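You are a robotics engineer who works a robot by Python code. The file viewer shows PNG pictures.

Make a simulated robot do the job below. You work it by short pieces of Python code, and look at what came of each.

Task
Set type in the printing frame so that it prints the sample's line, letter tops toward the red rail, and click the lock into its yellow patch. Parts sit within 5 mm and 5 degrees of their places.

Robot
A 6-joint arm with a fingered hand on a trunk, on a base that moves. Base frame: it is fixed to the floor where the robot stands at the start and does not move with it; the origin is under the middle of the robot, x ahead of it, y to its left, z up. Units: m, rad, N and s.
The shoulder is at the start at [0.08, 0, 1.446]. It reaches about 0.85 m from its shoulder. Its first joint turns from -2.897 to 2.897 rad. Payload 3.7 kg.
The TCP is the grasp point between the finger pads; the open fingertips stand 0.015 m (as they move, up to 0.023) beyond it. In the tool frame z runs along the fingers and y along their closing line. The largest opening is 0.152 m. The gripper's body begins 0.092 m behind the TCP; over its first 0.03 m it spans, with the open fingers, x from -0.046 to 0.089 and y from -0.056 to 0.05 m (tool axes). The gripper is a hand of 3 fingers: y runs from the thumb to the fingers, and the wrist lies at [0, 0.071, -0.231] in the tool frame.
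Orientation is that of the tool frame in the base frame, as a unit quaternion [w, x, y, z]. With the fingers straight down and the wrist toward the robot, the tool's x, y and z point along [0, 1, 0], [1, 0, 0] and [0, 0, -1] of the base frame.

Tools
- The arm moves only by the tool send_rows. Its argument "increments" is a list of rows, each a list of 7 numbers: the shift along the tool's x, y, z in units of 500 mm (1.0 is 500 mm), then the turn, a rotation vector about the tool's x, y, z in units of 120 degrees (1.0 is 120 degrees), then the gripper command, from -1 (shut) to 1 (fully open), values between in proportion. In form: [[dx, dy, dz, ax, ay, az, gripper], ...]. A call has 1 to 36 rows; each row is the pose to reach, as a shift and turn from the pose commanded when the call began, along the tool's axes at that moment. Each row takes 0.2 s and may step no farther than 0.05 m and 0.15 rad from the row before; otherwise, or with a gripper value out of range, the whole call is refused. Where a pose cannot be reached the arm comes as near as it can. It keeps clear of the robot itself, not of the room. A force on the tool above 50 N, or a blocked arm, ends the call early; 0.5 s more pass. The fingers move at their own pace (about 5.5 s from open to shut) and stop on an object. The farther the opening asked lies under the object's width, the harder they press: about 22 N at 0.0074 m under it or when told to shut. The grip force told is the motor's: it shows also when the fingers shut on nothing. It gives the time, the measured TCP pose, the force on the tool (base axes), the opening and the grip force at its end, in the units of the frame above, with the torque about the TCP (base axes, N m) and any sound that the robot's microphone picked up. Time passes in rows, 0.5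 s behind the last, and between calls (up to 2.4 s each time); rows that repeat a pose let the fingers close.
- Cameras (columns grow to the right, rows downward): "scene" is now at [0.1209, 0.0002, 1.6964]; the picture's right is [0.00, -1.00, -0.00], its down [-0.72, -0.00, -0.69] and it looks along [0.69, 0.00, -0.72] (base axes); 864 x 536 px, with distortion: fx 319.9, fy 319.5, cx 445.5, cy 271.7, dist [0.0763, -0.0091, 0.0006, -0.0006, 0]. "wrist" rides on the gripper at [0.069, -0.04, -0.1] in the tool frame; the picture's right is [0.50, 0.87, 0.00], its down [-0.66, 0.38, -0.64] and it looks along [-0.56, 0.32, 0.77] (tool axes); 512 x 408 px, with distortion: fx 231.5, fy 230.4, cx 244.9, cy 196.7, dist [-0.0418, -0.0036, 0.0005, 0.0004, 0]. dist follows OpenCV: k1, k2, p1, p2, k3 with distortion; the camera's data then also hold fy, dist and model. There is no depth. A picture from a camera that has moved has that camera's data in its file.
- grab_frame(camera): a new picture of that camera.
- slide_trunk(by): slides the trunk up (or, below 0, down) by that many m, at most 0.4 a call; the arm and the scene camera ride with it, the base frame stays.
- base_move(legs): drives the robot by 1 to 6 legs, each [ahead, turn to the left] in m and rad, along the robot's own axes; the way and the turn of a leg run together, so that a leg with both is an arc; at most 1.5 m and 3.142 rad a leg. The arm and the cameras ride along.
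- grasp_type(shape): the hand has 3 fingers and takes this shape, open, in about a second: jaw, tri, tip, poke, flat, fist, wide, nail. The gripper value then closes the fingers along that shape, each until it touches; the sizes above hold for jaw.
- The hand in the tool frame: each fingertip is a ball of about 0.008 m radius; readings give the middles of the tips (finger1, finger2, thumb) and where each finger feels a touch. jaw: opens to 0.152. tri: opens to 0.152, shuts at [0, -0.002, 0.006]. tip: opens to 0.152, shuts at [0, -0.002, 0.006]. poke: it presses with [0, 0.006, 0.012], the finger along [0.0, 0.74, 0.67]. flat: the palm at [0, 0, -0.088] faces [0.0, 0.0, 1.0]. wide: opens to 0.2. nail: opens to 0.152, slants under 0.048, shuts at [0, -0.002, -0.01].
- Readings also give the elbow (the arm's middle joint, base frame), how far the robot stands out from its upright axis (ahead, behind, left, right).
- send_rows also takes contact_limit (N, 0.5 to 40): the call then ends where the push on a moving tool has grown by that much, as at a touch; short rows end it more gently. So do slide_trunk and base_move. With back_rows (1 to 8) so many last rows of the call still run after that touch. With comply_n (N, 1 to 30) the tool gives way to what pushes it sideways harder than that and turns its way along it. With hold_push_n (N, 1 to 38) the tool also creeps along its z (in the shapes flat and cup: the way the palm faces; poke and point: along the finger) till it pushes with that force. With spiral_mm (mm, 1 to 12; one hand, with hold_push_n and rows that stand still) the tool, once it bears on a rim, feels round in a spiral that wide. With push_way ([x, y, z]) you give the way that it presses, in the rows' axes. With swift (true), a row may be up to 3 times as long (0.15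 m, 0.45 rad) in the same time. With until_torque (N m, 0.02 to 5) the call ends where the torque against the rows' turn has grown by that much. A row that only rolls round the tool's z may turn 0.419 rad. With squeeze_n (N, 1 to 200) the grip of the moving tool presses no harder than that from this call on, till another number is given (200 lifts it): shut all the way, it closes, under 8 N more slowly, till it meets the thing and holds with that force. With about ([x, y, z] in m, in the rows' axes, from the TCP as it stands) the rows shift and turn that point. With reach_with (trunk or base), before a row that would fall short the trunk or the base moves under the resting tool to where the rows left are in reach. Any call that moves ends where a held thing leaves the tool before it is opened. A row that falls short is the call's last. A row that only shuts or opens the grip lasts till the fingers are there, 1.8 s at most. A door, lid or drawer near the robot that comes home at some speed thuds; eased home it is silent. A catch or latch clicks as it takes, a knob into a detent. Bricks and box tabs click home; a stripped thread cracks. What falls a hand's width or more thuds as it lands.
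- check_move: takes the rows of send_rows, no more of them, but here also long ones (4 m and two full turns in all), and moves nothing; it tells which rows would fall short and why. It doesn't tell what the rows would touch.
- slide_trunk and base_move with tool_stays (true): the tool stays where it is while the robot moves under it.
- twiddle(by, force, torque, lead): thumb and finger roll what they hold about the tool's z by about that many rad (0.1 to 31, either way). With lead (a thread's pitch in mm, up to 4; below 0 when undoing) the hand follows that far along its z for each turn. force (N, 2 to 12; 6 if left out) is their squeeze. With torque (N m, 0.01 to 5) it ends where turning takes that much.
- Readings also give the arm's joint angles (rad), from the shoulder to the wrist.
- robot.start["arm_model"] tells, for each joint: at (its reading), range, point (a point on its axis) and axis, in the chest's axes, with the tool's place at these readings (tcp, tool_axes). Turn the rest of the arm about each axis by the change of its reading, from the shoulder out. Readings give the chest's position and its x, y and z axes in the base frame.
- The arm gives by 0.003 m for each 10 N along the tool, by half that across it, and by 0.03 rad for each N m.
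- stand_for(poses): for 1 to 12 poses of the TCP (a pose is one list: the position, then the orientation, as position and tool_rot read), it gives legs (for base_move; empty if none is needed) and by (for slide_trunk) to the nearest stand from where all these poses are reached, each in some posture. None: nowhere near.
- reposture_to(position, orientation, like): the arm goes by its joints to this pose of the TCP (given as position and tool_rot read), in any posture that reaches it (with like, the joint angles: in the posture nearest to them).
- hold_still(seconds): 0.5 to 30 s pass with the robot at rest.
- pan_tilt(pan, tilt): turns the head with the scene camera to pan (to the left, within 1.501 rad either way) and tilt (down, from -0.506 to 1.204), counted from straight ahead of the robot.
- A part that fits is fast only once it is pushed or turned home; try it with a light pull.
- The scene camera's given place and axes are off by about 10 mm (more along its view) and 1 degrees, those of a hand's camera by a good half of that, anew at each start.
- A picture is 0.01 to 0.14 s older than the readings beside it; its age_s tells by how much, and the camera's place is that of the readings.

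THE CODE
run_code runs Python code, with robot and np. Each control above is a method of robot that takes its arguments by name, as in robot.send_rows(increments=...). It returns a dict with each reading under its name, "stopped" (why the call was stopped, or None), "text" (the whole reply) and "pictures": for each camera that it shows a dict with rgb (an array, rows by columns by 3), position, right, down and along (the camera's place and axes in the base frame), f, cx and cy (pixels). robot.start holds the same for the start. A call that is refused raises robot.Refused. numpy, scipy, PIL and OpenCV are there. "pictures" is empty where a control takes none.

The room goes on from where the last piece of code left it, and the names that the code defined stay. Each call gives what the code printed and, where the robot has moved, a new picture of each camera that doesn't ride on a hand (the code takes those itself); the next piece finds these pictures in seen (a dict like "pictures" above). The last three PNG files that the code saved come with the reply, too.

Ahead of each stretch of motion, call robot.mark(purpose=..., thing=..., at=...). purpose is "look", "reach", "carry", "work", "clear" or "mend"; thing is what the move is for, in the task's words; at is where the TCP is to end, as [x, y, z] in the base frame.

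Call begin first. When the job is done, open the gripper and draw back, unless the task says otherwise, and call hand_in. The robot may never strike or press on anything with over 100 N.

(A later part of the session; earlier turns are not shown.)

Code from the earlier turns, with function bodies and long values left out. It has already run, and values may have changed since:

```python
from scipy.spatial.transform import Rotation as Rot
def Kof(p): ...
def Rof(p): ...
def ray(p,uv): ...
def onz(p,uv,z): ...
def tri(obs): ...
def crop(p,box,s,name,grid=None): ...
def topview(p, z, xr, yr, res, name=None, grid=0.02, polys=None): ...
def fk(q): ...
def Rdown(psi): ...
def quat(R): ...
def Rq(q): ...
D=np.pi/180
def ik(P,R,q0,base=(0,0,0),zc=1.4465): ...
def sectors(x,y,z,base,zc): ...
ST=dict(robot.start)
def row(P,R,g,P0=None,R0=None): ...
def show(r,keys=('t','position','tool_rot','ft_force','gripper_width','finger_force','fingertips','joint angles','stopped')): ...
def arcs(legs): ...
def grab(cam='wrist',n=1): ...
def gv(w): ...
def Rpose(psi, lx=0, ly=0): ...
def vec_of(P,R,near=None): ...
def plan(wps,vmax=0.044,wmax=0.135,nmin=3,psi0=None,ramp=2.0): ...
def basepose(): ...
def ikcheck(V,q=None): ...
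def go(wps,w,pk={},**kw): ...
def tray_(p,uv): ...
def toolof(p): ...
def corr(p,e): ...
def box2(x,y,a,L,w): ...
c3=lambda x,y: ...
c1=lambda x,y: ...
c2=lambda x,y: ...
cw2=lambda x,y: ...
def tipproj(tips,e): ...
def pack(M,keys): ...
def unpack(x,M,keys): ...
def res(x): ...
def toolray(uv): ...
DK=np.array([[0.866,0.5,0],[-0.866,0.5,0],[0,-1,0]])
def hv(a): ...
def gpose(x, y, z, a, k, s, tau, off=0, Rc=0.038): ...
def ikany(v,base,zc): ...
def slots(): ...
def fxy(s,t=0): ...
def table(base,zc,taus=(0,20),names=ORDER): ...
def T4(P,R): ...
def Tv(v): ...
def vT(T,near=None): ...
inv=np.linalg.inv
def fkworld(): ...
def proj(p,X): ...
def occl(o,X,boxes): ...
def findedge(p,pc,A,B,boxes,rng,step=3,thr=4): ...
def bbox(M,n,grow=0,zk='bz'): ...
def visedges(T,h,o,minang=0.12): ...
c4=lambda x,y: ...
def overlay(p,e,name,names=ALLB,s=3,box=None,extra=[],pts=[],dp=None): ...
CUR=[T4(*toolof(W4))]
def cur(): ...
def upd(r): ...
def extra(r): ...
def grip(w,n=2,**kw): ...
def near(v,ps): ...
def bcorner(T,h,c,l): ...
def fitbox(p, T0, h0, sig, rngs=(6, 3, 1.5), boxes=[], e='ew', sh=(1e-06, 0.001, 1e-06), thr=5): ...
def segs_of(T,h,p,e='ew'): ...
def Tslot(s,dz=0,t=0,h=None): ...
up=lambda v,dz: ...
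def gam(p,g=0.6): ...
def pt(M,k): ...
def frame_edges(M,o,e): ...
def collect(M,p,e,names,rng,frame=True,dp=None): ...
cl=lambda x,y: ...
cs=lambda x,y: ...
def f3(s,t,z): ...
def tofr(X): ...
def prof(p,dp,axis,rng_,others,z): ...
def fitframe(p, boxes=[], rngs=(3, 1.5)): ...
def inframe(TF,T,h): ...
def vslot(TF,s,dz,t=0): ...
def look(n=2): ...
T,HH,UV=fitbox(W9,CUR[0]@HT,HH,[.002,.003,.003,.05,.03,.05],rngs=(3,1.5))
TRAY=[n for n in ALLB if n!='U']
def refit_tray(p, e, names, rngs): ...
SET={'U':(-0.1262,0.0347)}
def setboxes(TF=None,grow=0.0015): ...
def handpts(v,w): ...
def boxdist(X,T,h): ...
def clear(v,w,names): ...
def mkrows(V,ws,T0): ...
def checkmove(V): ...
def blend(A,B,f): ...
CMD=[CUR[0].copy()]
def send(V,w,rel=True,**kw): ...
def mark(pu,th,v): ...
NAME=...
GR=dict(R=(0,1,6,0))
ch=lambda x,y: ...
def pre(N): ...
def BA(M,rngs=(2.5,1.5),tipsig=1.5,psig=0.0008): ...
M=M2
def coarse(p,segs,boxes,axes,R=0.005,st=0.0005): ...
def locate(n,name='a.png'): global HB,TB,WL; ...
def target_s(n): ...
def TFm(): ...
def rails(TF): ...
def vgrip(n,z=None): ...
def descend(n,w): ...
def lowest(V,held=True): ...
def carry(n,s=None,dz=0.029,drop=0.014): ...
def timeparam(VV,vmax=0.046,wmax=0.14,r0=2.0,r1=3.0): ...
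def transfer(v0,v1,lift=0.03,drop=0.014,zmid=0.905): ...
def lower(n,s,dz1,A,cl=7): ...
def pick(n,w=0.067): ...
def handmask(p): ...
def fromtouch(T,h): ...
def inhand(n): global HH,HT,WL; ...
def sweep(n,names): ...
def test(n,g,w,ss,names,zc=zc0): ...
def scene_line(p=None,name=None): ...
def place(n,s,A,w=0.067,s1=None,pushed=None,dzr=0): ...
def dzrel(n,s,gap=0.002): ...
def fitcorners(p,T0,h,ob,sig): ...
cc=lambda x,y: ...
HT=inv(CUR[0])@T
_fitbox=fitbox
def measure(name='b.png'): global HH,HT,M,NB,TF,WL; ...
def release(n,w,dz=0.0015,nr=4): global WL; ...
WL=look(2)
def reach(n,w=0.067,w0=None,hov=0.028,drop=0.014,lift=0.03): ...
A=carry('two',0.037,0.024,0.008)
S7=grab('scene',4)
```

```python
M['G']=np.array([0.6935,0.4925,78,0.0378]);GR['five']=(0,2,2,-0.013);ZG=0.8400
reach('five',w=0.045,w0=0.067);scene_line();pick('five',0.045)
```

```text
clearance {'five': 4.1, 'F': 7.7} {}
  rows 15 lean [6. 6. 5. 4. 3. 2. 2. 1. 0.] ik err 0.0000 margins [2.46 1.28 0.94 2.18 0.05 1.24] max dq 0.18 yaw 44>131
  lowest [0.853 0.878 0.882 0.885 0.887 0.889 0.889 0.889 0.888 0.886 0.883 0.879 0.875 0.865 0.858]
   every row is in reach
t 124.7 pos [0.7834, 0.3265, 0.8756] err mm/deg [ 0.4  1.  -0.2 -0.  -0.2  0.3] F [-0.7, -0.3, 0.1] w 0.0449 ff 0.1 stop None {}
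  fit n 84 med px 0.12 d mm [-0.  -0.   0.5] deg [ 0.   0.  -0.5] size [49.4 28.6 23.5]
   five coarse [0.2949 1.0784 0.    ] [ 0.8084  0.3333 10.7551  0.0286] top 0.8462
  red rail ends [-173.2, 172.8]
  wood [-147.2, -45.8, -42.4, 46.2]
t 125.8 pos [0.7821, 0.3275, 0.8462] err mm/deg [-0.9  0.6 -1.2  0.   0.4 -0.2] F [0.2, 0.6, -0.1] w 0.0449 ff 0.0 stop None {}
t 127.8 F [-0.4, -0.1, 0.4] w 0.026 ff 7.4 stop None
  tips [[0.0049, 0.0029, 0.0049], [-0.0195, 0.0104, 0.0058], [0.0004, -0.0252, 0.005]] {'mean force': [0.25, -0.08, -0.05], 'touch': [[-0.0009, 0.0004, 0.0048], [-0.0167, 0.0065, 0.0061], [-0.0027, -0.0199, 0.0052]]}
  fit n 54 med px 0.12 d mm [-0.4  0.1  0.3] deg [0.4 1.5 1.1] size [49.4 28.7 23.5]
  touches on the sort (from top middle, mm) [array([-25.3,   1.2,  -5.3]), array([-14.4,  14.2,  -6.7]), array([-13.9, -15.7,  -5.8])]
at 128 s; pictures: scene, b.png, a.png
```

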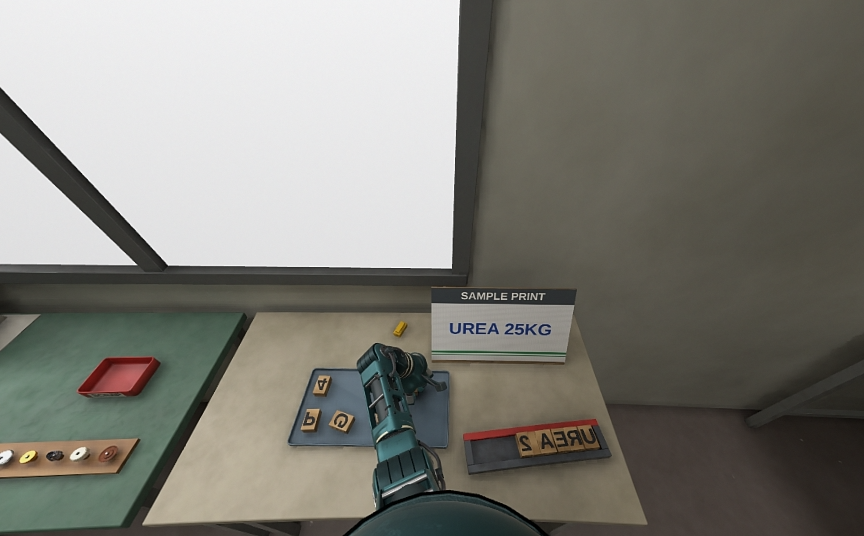

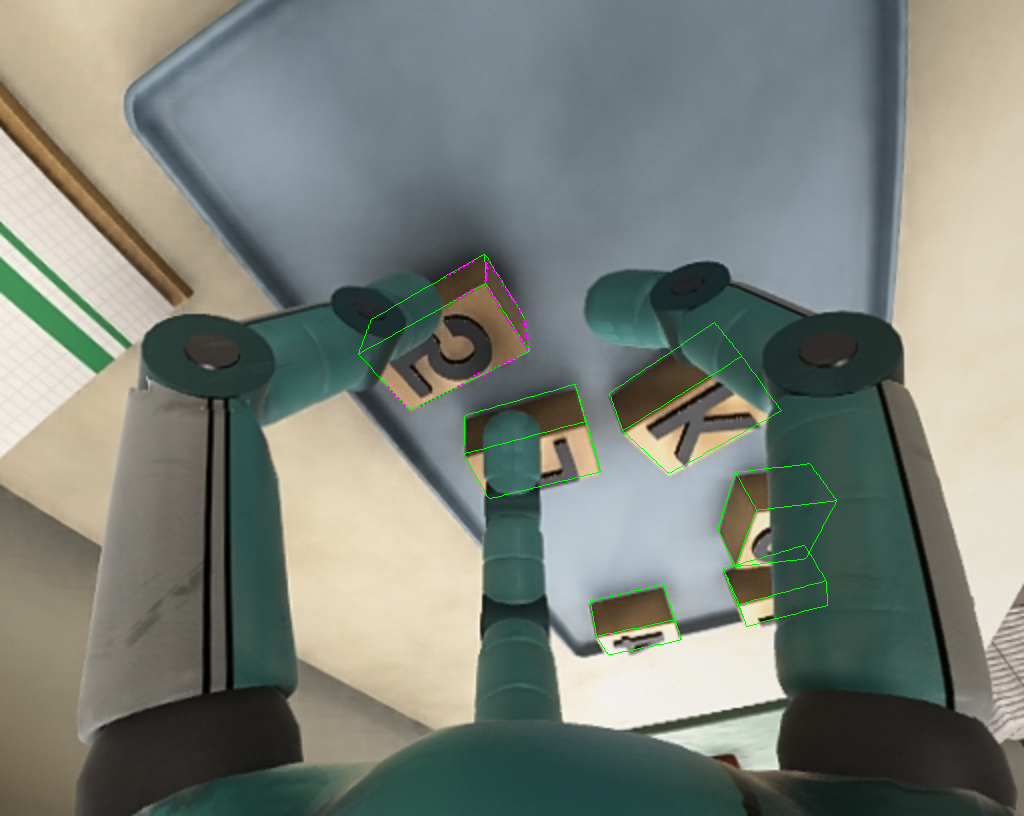

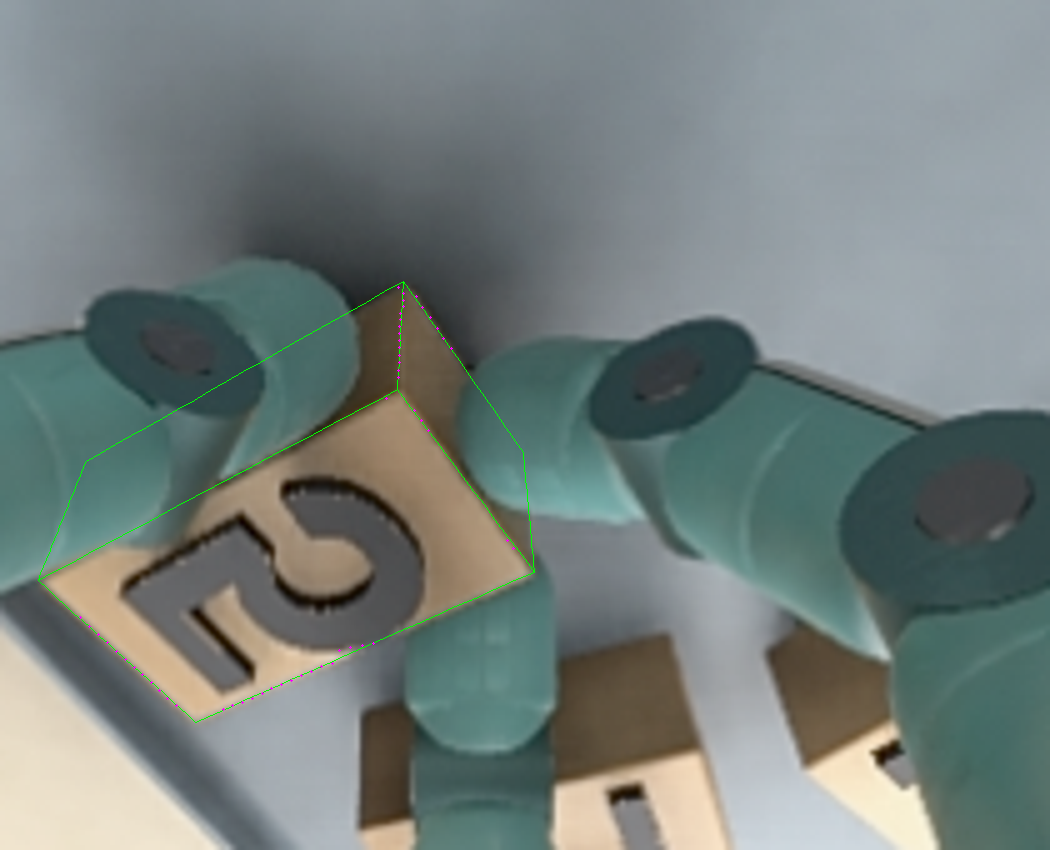

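```python
TRAY.remove('five');M['five'][3]=0.0285
print(clear(vslot(TFm(),0.080,0.004),0.040,[]))
A=carry('five',0.080,0.020,0.014)
```

```text
{'settwo': -0.6}
  rows 10 lean [0. 0. 0. 0. 0. 0. 0. 0. 0.] ik err 0.0000 margins [2.47 0.95 0.64 2.18 0.5  0.47] max dq 0.22 yaw 130>132
  lowest [0.834 0.864 0.879 0.888 0.891 0.89  0.883 0.873 0.859 0.851]
   every row is in reach
t 130.3 pos [0.6568, 0.0718, 0.8742] err mm/deg [-0.9  0.5  0.5  0.2 -0.1  0.1] F [-0.1, -0.4, -0.4] w 0.0248 ff 9.7 stop None {'touch': [[-0.0005, -0.0005, 0.0052], [-0.0171, 0.0064, 0.0064], [-0.0037, -0.019, 0.0046]]}
  fit n 46 med px 0.13 d mm [ 0.2  0.3 -0.8] deg [-0.   2.3  0.4] size [49.4 28.7 23.5]
  frame n 203 med 0.10 [-0.59  1.46 -0.11  0.29]
  frame coarse [-1.5 -0.4  0. ]
  in frame: t 0.5 s 79.5 bottom 19.4 ypr [ 0.7  2.4 -0.1] faces 65.2 93.9
  fit n 66 med px 0.10 d mm [-0.  0. -0.] deg [-0.  -0.   0.3] size [49.7 28.3 23.6]
  in frame: t -0.0 s 28.7 bottom -0.0 ypr [ 0.3 -0.  -0. ] faces 14.6 42.9
at 130 s; pictures: scene, b.png
```

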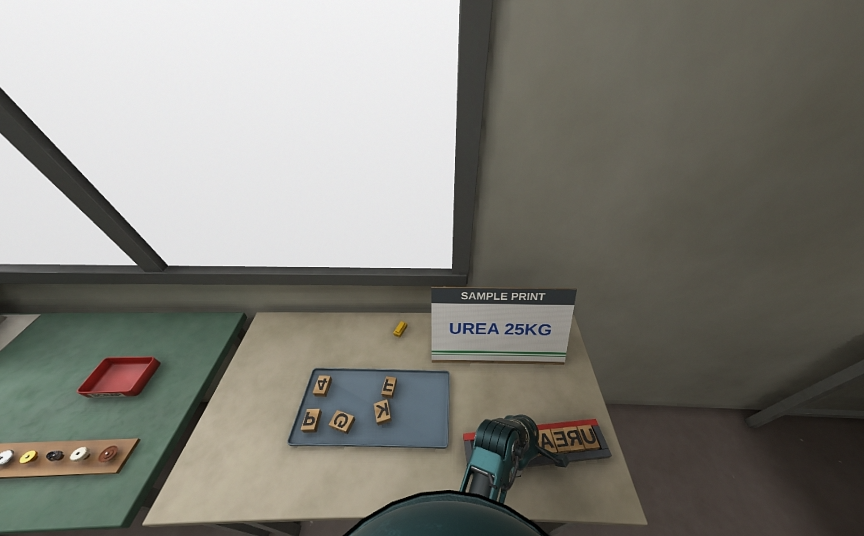

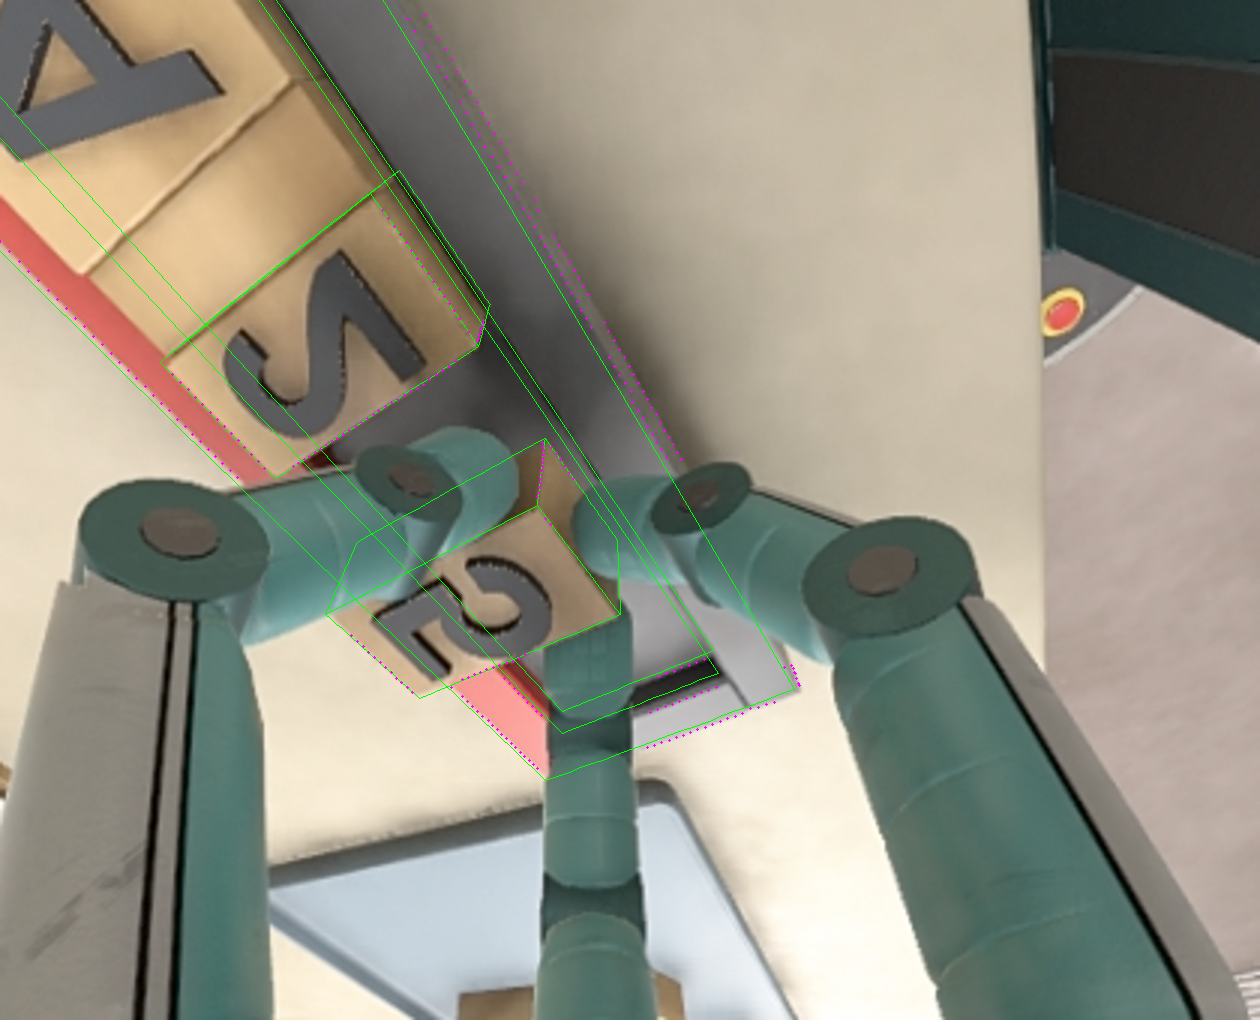

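```python
def depth3(n): return -((inv(HT)@np.r_[ST['fingertips'][GR[n][0]],1])[2]-HH[2])
DZB=float(np.clip(depth3('five')+0.0003,0.003,0.006));print(DZB)
place('five',0.079,A,w=0.039,dzr=0.002)
```

```text
0.006
  dz 0.006
t 131.6 pos [0.6557, 0.0716, 0.8619] err mm/deg [ 1.9 -0.4  1.1  0.   0.2 -0.2] F [-1.3, -0.8, 0.0] w 0.0253 ff 9.7 stop None {'touch': [[-0.0004, 0.0002, 0.0039], [-0.0167, 0.0057, 0.0061], [-0.003, -0.0189, 0.0047]]}
  fit n 44 med px 0.12 d mm [0.1 0.1 0.3] deg [-0.1 -1.9 -0.4] size [49.4 28.8 23.5]
  frame n 180 med 0.09 [-0.35  0.6  -0.1   0.28]
  frame coarse [0. 0. 0.]
  in frame: t 0.8 s 79.2 bottom 7.5 ypr [-0.4 -2.2  0.1] faces 64.9 93.6
  fit n 52 med px 0.16 d mm [-0.1 -0.3 -0.1] deg [-0.   0.   0.4] size [49.7 28.3 23.6]
  in frame: t -0.1 s 28.4 bottom -0.1 ypr [ 0.4  0.  -0. ] faces 14.3 42.6
t 133.5 pos [0.6565, 0.0727, 0.8613] err mm/deg [-0.   0.2 -2.  -0.  -0.  -0.1] F [1.1, 0.2, 0.4] w 0.0388 ff 0.1 stop None {}
at 133 s; pictures: scene, b.png, c.png
```

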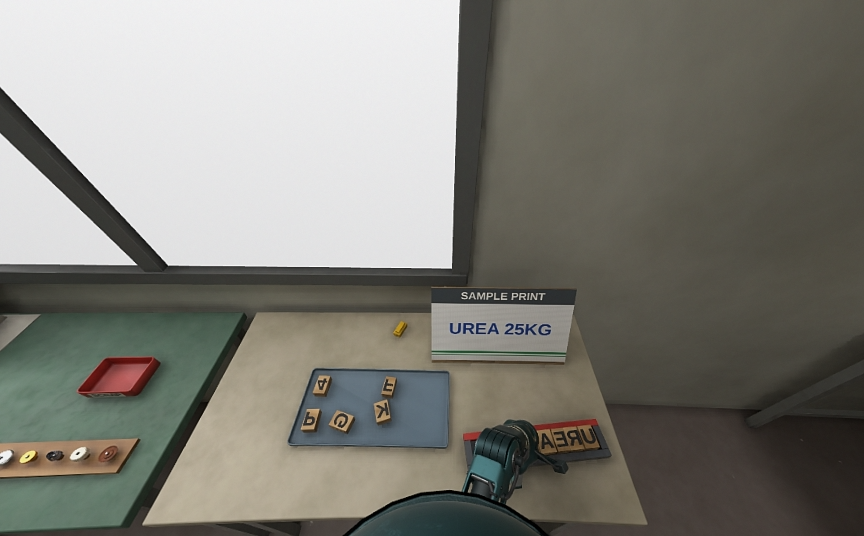

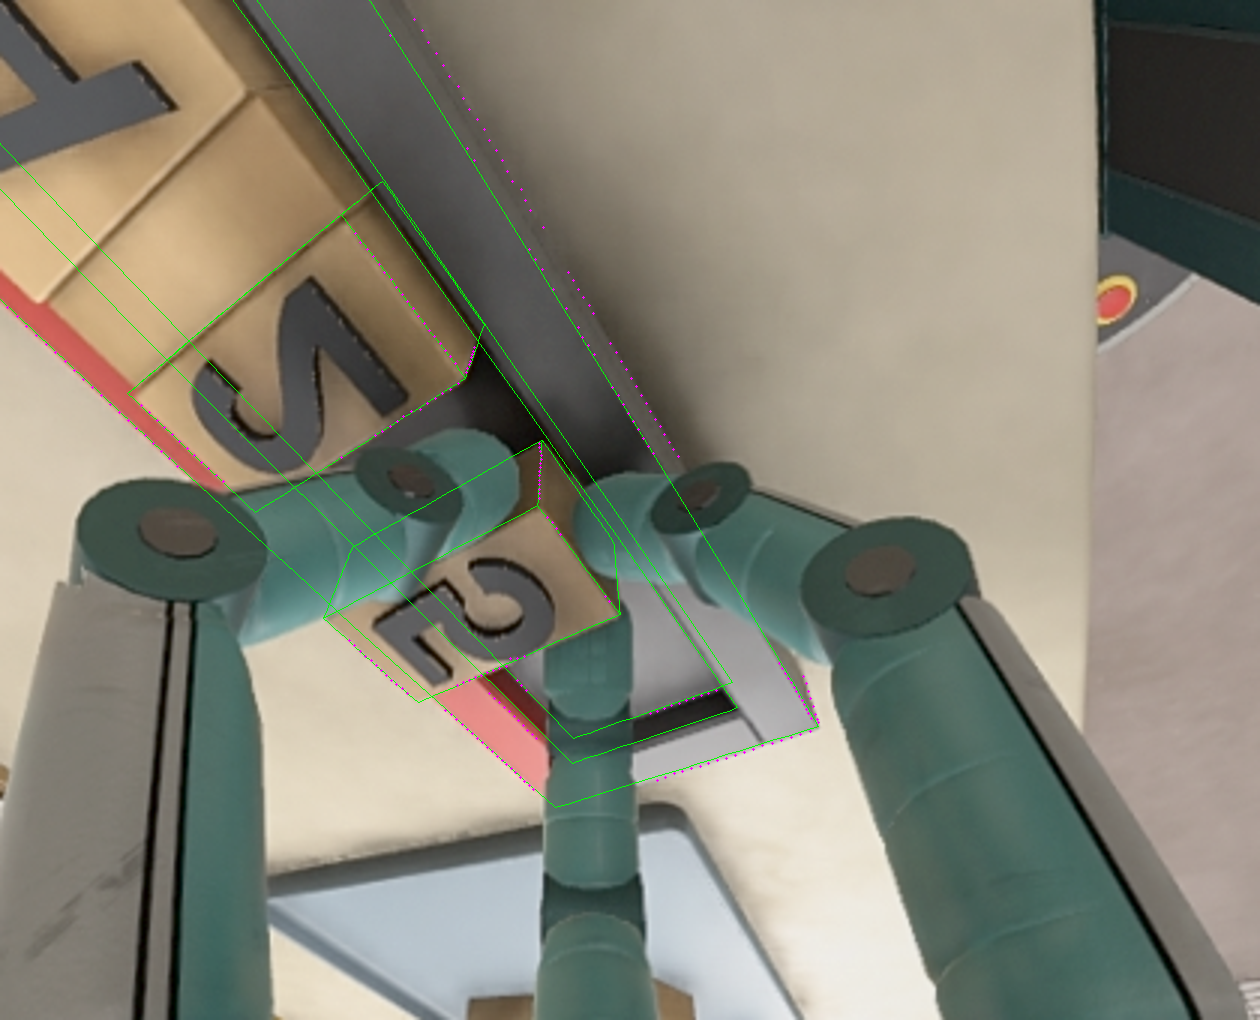

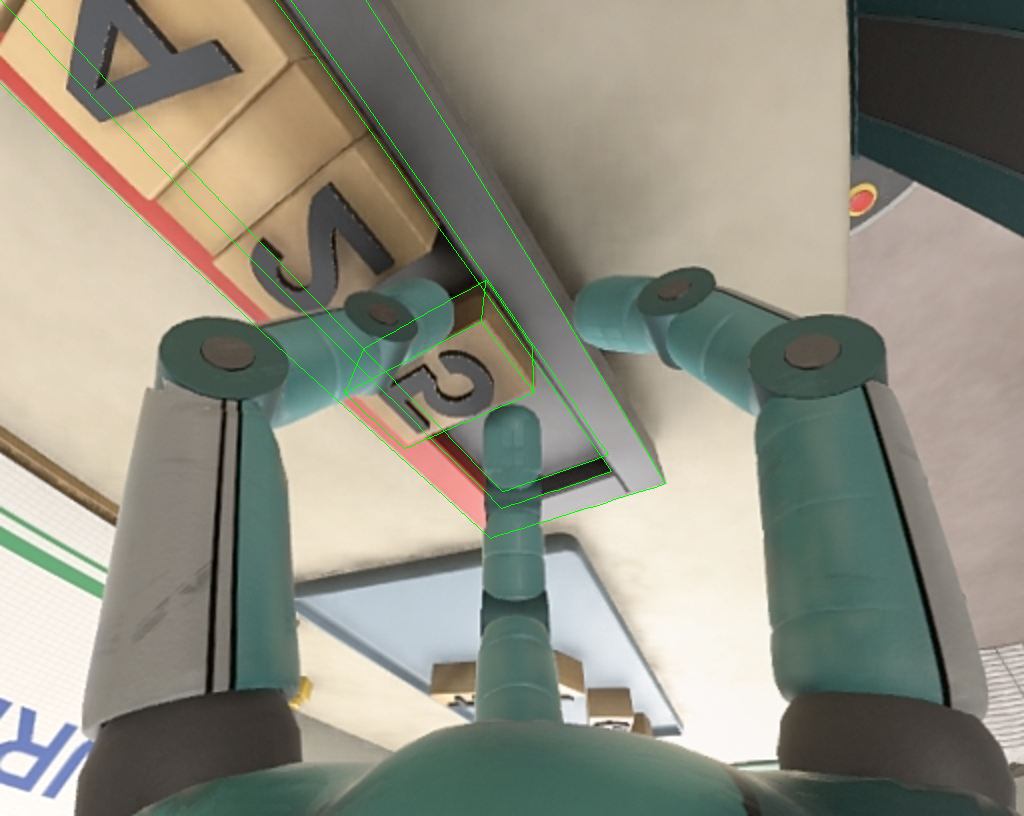

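```python
GR['K']=(0,2,2,-0.011);ZG=0.841
reach('K',w=0.052,w0=0.039);scene_line();pick('K',0.052)
```

```text
clearance {'K': 3.8} {}
  rows 11 lean [0. 0. 0. 0. 0. 0. 0. 0. 0.] ik err 0.0000 margins [2.23 0.92 0.6  2.19 0.47 0.5 ] max dq 0.19 yaw 132>144
  lowest [0.854 0.876 0.882 0.886 0.888 0.887 0.885 0.881 0.876 0.866 0.859]
   every row is in reach
t 136.1 pos [0.7056, 0.384, 0.8763] err mm/deg [ 1.2 -1.1 -0.8 -0.3  0.  -0.1] F [0.7, 0.5, 0.7] w 0.0511 ff 0.0 stop None {}
  fit n 100 med px 0.14 d mm [-0.  -0.1  0.1] deg [-0.   0.   0.8] size [49.4 35.4 23.5]
   K coarse [0.7048 0.8679 0.    ] [ 0.7289  0.3972 25.1874  0.0354] top 0.8459
  red rail ends [-173.8, 172.6]
  wood [-147.4, -45.2, -42.8, 43.6, 65.0, 95.0]
t 137.1 pos [0.7041, 0.3882, 0.8496] err mm/deg [-0.9  1.   0.2  0.4 -0.1  0.1] F [-0.5, -0.3, 0.2] w 0.0511 ff 0.0 stop None {}
t 139.6 F [0.3, 0.1, 0.7] w 0.029 ff 8.1 stop None
  tips [[0.0045, 0.0015, 0.0047], [-0.0263, 0.0149, 0.0051], [0.0007, -0.0253, 0.006]] {'mean force': [-0.13, -0.02, 0.29], 'touch': [[-0.0009, -0.0011, 0.0043], [-0.0238, 0.0101, 0.0061], [-0.0033, -0.021, 0.0064]]}
  fit n 60 med px 0.08 d mm [-0.2 -0.4  0.6] deg [ 0.8  2.  -1.4] size [49.4 35.5 23.5]
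  touches on the sort (from top middle, mm) [array([-25.1,  -3.2,  -2.5]), array([-11.5,  18.3,  -4.7]), array([-12.6, -18.9,  -4.4])]
at 140 s; pictures: scene, b.png, a.png
```

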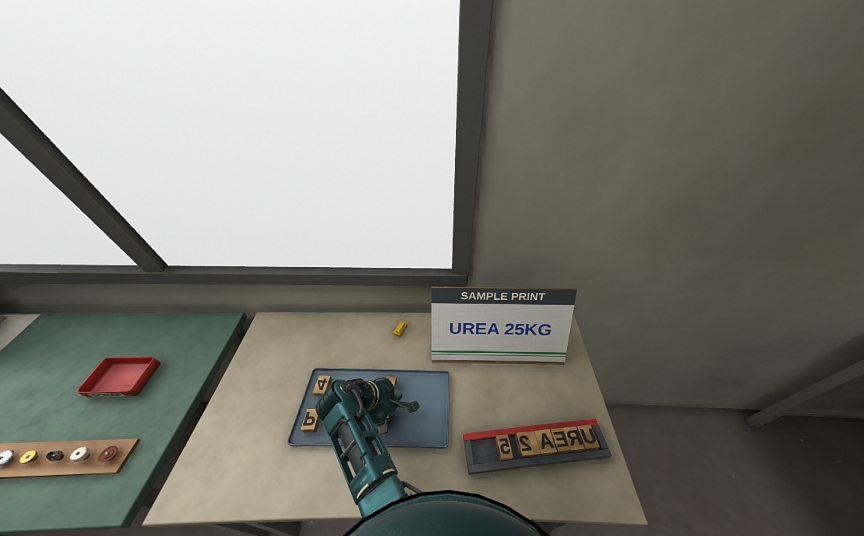

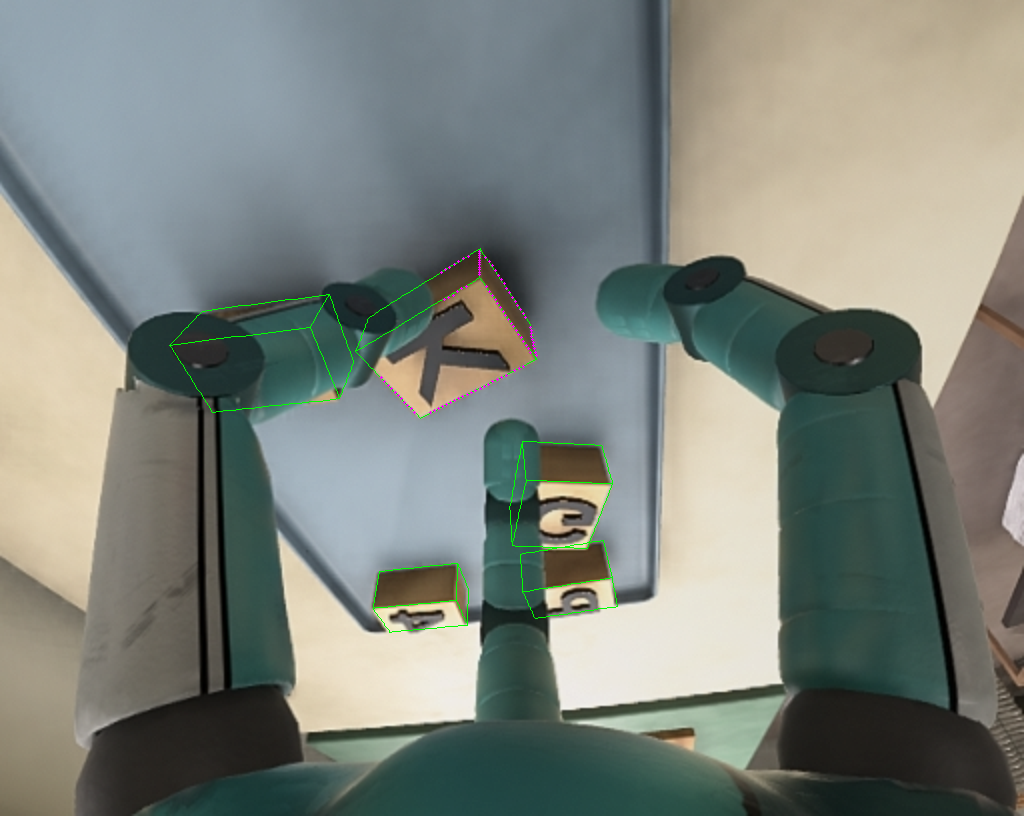

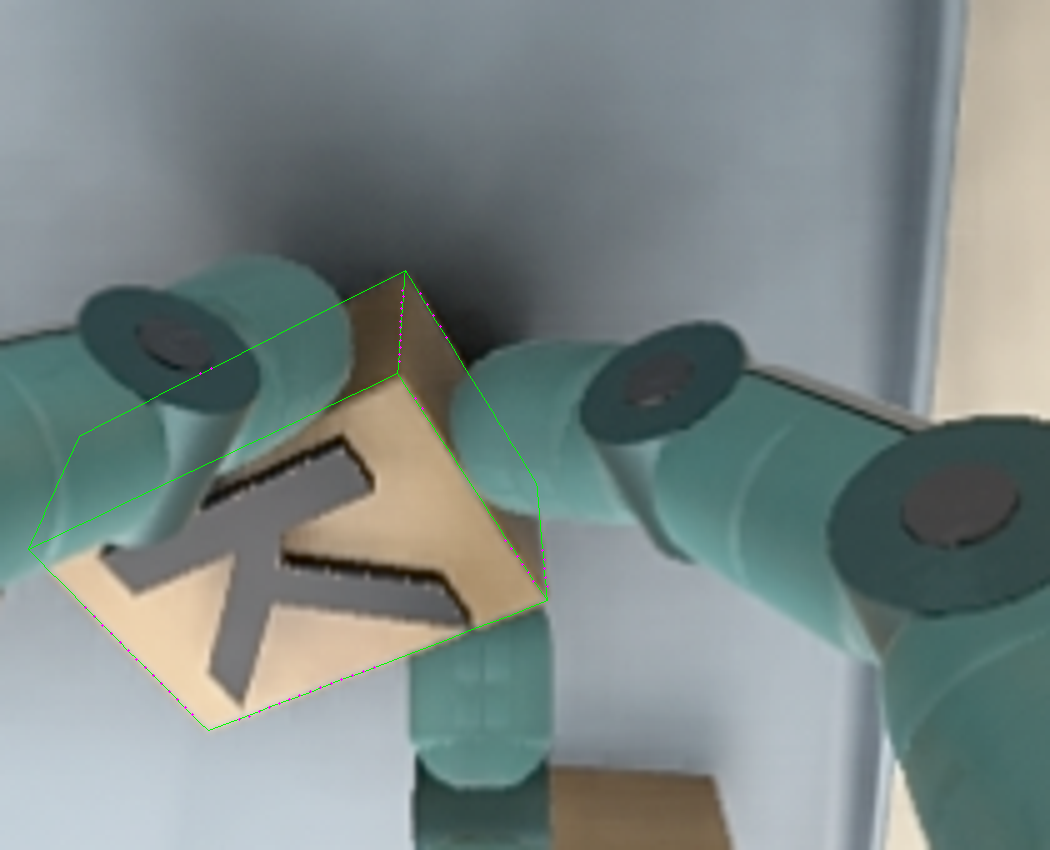

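```python
def level():
    global HT
    T=CUR[0]@HT;T[:3,:3]=Rot.from_euler('z',np.arctan2(T[1,0],T[0,0])).as_matrix()
    T,h,UV=fitbox(WL,T,HH,[.002,.002,.001,.01,.004,.05],rngs=(3,1.5),sh=(1e-6,1e-5,1e-6),thr=3);HT=inv(CUR[0])@T
def fitbox(p,T0,h0,sig,*a,**k):
    sig=list(sig)
    if sig[3:5]==[.05,.01]: sig[3:5]=[.02,.003];k['sh']=(1e-6,1e-5,1e-6)
    return _fitbox(p,T0,h0,sig,*a,**k)
level();TRAY.remove('K')
A=carry('K',0.1335,0.020,0.014)
DZB=0.0045
if abs(A[0,3])<0.003: place('K',0.1335,A,w=0.047,dzr=0.002)
```

```text
fit n 58 med px 0.09 d mm [ 0.1  0.1 -0.2] deg [ 0.3  1.3 -0.1] size [49.4 35.5 23.5]
  rows 10 lean [0. 0. 0. 0. 0. 0. 0. 0. 0.] ik err 0.0000 margins [2.22 0.89 0.57 2.19 0.46 0.62] max dq 0.17 yaw 145>135
  lowest [0.833 0.862 0.877 0.885 0.889 0.887 0.881 0.872 0.858 0.851]
   every row is in reach
t 142.1 pos [0.6439, 0.1204, 0.8785] err mm/deg [-1.1  0.1  0.3  0.  -0.2  0.4] F [0.2, 1.2, -1.0] w 0.0287 ff 10.1 stop None {'touch': [[-0.0004, -0.0017, 0.0047], [-0.0216, 0.0093, 0.0053], [-0.0028, -0.0208, 0.0067]]}
  fit n 55 med px 0.15 d mm [-0.   0.6 -0.6] deg [0.8 0.2 0.3] size [49.4 35.5 23.5]
  frame n 150 med 0.14 [ 0.28  0.07  0.02 -0.57]
  frame coarse [-1.  -0.2  0. ]
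  in frame: t -0.4 s 134.0 bottom 20.0 ypr [0.3 0.6 0.7] faces 116.2 151.7
  fit n 65 med px 0.12 d mm [-0.9  0.  -0.1] deg [-0.  -0.   0.3] size [49.7 28.5 23.6]
  in frame: t -0.9 s 80.8 bottom -0.1 ypr [ 0.3 -0.  -0. ] faces 66.5 95.0
  dz 0.0045
t 143.4 pos [0.6435, 0.1204, 0.8628] err mm/deg [-0.2 -0.4 -0.8 -0.2  0.  -0.3] F [1.0, -0.1, -1.1] w 0.0291 ff 10.3 stop None {'touch': [[-0.0012, -0.0008, 0.004], [-0.0215, 0.0101, 0.005], [-0.0032, -0.0211, 0.0058]]}
  fit n 52 med px 0.14 d mm [ 0.  -1.   1.6] deg [-1.1  0.1 -1. ] size [49.4 35.5 23.5]
  frame n 147 med 0.11 [ 0.31  1.11  0.05 -1.19]
  frame coarse [-1.9 -0.5  0. ]
  in frame: t 0.7 s 131.0 bottom 6.1 ypr [-1.2 -0.3 -1.2] faces 113.3 148.8
  fit n 51 med px 0.46 d mm [-0.1  0.1 -1.1] deg [ 0.   0.  -1.5] size [49.7 28.5 23.6]
  in frame: t -0.1 s 79.4 bottom -1.1 ypr [-1.5  0.   0. ] faces 65.1 93.6
t 145.3 pos [0.6426, 0.1213, 0.864] err mm/deg [-0.2  1.7 -0.6 -0.1  0.1 -0. ] F [-0.7, -0.4, -0.4] w 0.047 ff 0.1 stop None {}
at 145 s; pictures: scene, b.png, c.png
```

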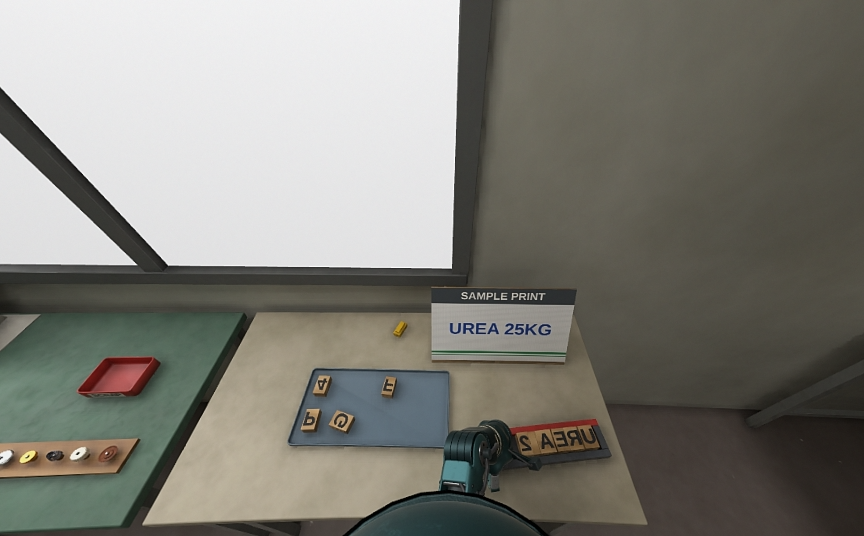

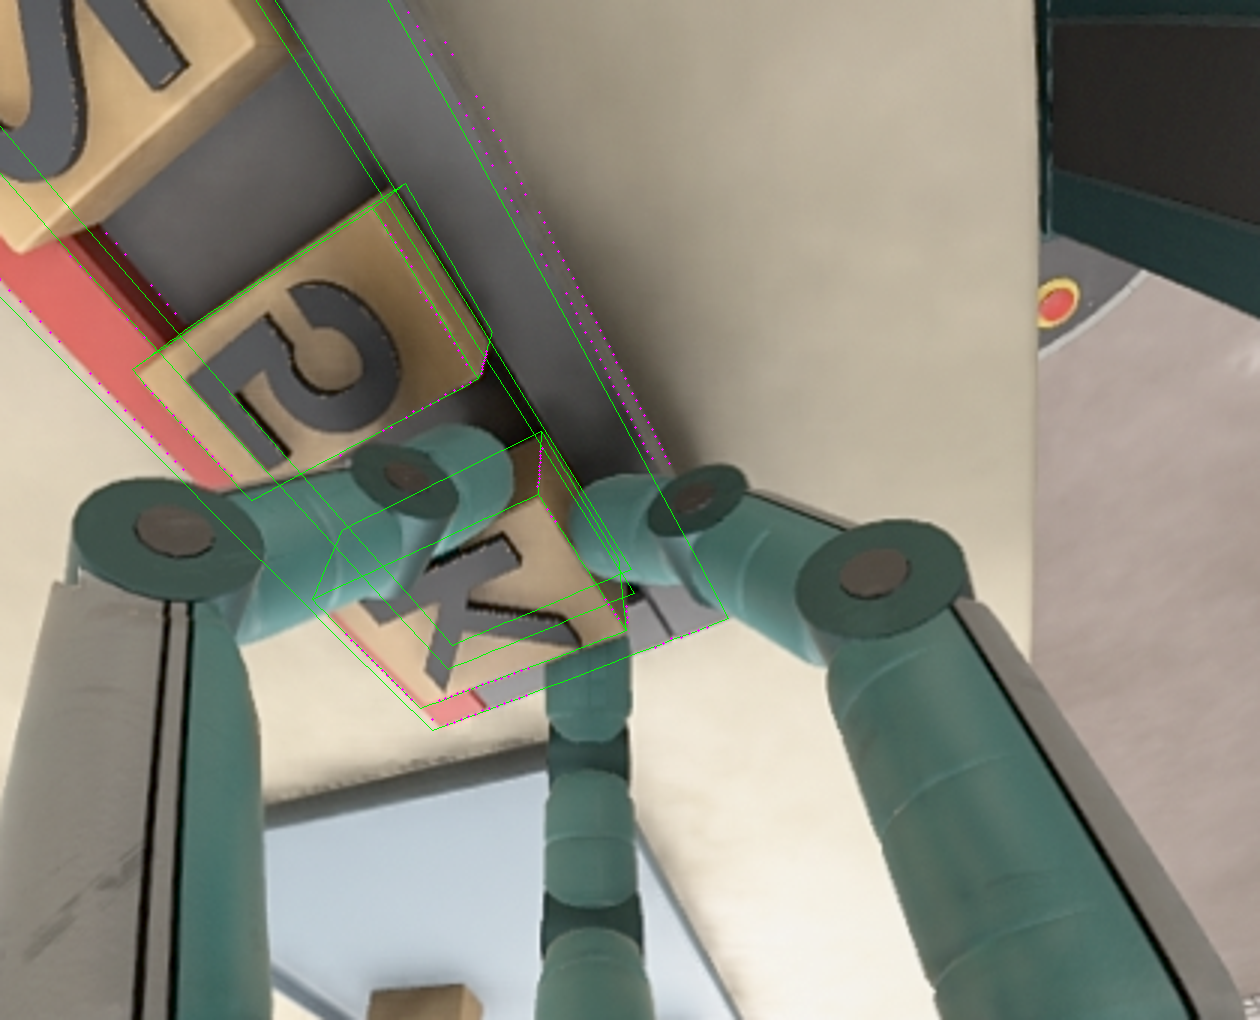

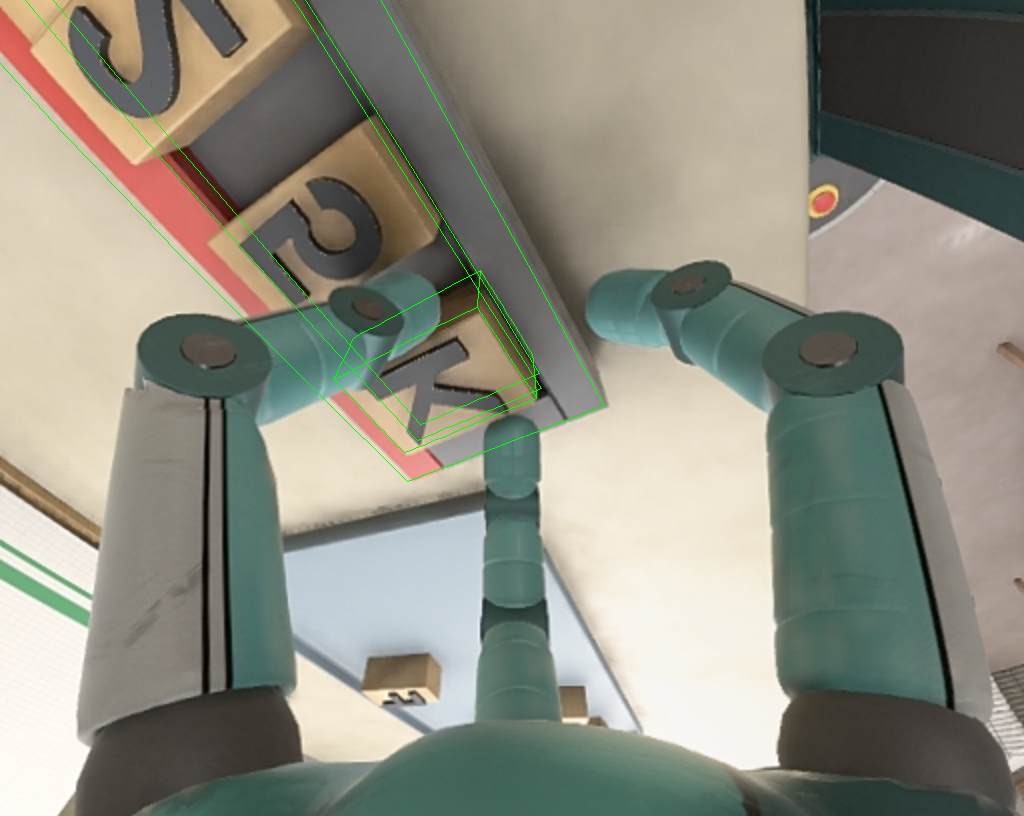

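```python
TF=TFm();tip=DK[1]*0.0315+[0,0,0.006];T0=CUR[0].copy();x0=(inv(TF)@T0@np.r_[tip,1])[:3];print(x0)
def vtip(tip,R,t,s,z,ps): return vec_of((TF@np.r_[t,s,z,1])[:3]-R@tip,R,ps)
Rr=lambda a:Rot.from_rotvec(-a*D*hv(M['fr'][2])).as_matrix()@T0[:3,:3]
pts=[(x0[0]*0.85,x0[1]+0.001,x0[2],4),(x0[0]*0.55,x0[1]+0.001,x0[2]-0.0005,11),(x0[0]*0.25,x0[1],x0[2]-0.0015,18.5),(0,x0[1]-0.001,0.0235,25)]
ss=np.linspace(x0[1]-0.001,0.1035,14)[1:];pts+=[(0,s,float(np.interp(s,[0.138,0.152],[0.0185,0.023])),25) for s in ss]
V=np.array([vtip(tip,Rr(a),t,s,z,134) for t,s,z,a in pts]);er,m,_=ikcheck(V);print(er,m)
for v in V[[0,1,2,3,5,8,-1]]: print([((inv(TF)@Tv(v)@np.r_[DK[k]*0.0315+[0,0,0.006],1])[:3]*1e3).round(1) for k in range(3)])
assert er<1e-3 and checkmove(V)
th=(inv(TF)@Tv(V[-1])@np.r_[DK[2]*0.0315+[0,0,0.006],1])[2];assert th>0.038
mark('work','type K and 5, pushed up to the line',V[-1]);r=send(V,0.047,contact_limit=8)
WL=look(2);SET['K']=(0.0965-0.0177,0.0354);SET['five']=(0.0611-0.0142,0.0284)
overlay(gam(WL,0.7),'ew','c.png',names=[],extra=segs_of(*setboxes(TF,0)[-1],WL),s=2)
```

```text
[-0.0121  0.1596  0.0244]
1.2348497654670228e-10 [2.5565 0.874  0.7209 1.7314 0.6898 0.8069]
[array([-56.9, 132.4,  27.1]), array([-10.3, 160.6,  24.4]), array([ -9.1, 106.3,  29.2])]
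[array([-53.3, 132.9,  30. ]), array([ -6.7, 160.6,  23.9]), array([ -5.4, 107.3,  35.3])]
[array([-49.7, 133. ,  32.5]), array([ -3. , 159.6,  22.9]), array([ -1.8, 108.2,  41.2])]
[array([-46.6, 133.2,  36.1]), array([ -0. , 158.6,  23.5]), array([  1.2, 109.6,  47.5])]
[array([-46.6, 124.8,  35. ]), array([ -0. , 150.1,  22.4]), array([  1.2, 101.1,  46.4])]
[array([-46.6, 112.1,  31.1]), array([ -0. , 137.4,  18.5]), array([ 1.2, 88.4, 42.5])]
[array([-46.6,  78.1,  31.1]), array([ -0. , 103.5,  18.5]), array([ 1.2, 54.5, 42.5])]
   every row is in reach
t 149.1 pos [0.6663, 0.0771, 0.8697] err mm/deg [-1.   1.   0.9  0.3  0.1  0.1] F [0.9, 0.5, 0.2] w 0.046 ff 0.1 stop None {'touch': [None, [-0.0244, 0.0109, 0.0106], None]}
at 149 s; pictures: scene, c.png
```

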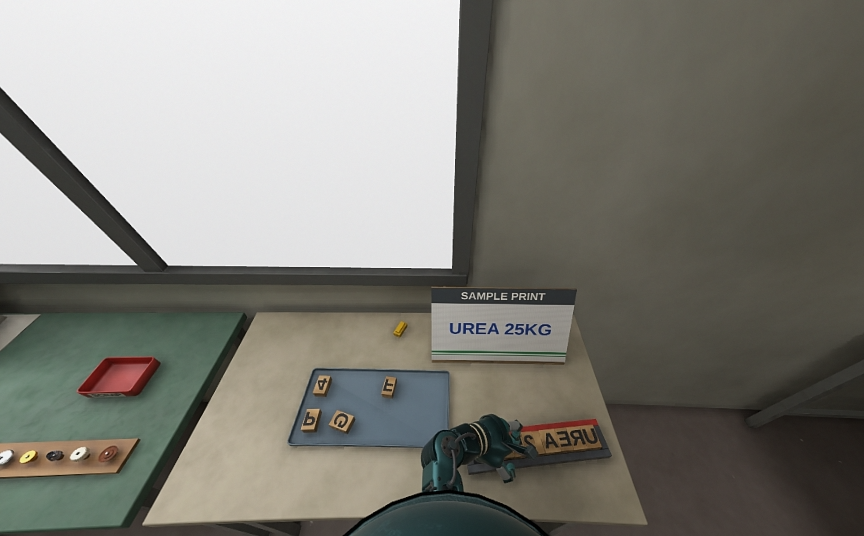

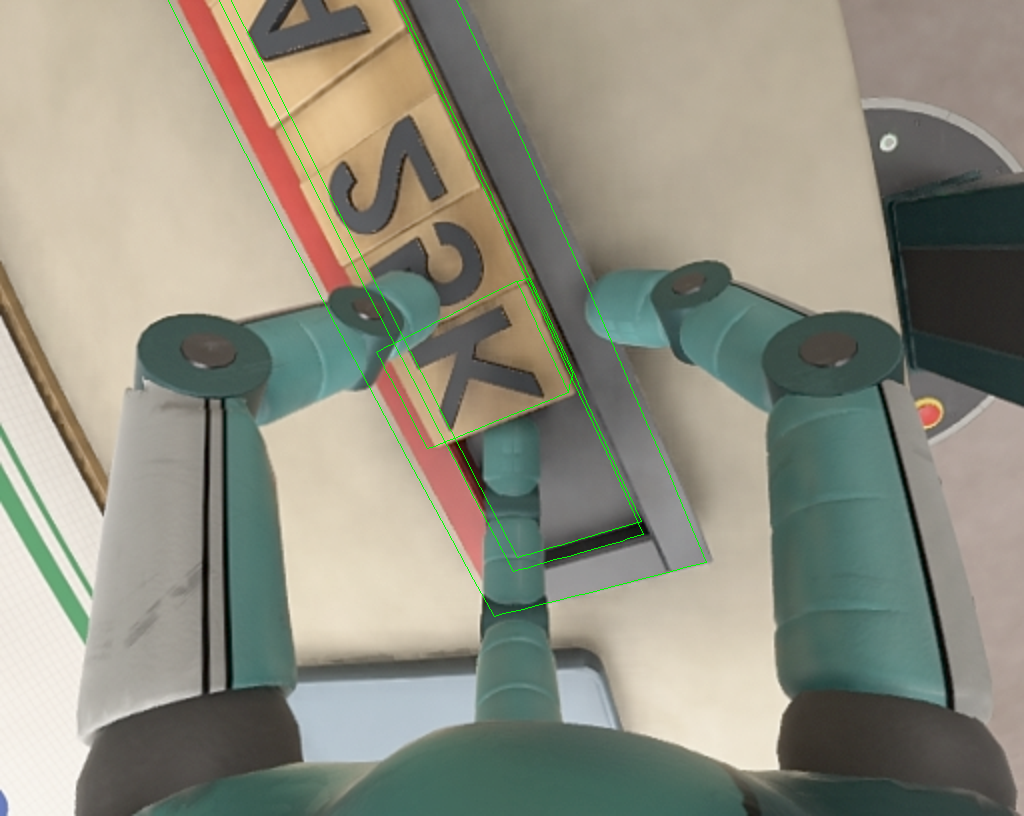

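```python
GR['G']=(0,2,2,-0.0105);ZG=0.8408
def reach(n,w=0.067,w0=None,hov=0.028,drop=0.014,lift=0.03,pre=None):
    vg=vgrip(n);print('  clearance',clear(vg,w,TRAY),sweep(n,TRAY));v0=vT(CMD[0])
    if pre is not None: v0[:3]+=pre
    V=transfer(v0,up(vg,hov),drop=drop,lift=lift)
    if pre is not None: V=np.r_[[near(v0,V[0][3])],V]
    print('  lowest',lowest(V,False).round(3));assert checkmove(V)
    ws=np.full(len(V),w);ws[:3]=w0 or w
    mark('reach',NAME[n],vg);r=send(V,ws,rel=False);assert not r['stopped'];locate(n,'b.png')
reach('G',w=0.055,w0=0.047,pre=0.004*hv(104)+[0,0,0.001]);scene_line(name='c.png');pick('G',0.055)
```

```text
clearance {'G': 3.8} {}
  rows 12 lean [0. 0. 0. 0. 0. 0. 0. 0. 0.] ik err 0.0000 margins [2.11 0.9  0.71 1.76 0.68 0.47] max dq 0.14 yaw 135>198
  lowest [0.836 0.848 0.869 0.872 0.875 0.877 0.878 0.879 0.878 0.877 0.875 0.866 0.859]
   every row is in reach
t 152.3 pos [0.6866, 0.4663, 0.8763] err mm/deg [ 0.  -1.9  2.  -0.1  0.   0.2] F [0.0, -0.4, -0.3] w 0.0543 ff 0.1 stop None {}
  fit n 101 med px 0.17 d mm [-0.4 -0.6  1.5] deg [-0.   0.   0.7] size [49.4 37.2 23.5]
   G coarse [-1.2593  1.29    0.    ] [ 0.6927  0.4933 78.724   0.0372] top 0.8473
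  red rail ends [-173.4, 172.8]
  wood [-152.2, 98.0]
t 153.3 pos [0.6863, 0.4683, 0.8489] err mm/deg [-0.5  1.2 -0.7  0.  -0.1 -0.2] F [0.4, 0.2, -0.3] w 0.0543 ff 0.1 stop None {}
t 155.8 F [-0.9, 0.3, -0.7] w 0.0315 ff 8.1 stop None
  tips [[0.0046, 0.0032, 0.0045], [-0.0265, 0.015, 0.0057], [0.0002, -0.0281, 0.0063]] {'mean force': [-0.15, 0.18, 0.16], 'touch': [[-0.0005, -0.0007, 0.0049], [-0.023, 0.0096, 0.0059], [-0.0033, -0.0232, 0.0054]]}
  fit n 65 med px 0.14 d mm [-0.   1.2 -0.2] deg [-0.3  1.6 -1.4] size [49.4 37.3 23.5]
  touches on the sort (from top middle, mm) [array([-25.2,  -2.4,  -3.8]), array([-11.4,  18.1,  -4.9]), array([-11. , -20.1,  -4.4])]
at 156 s; pictures: scene, b.png, c.png, a.png
```

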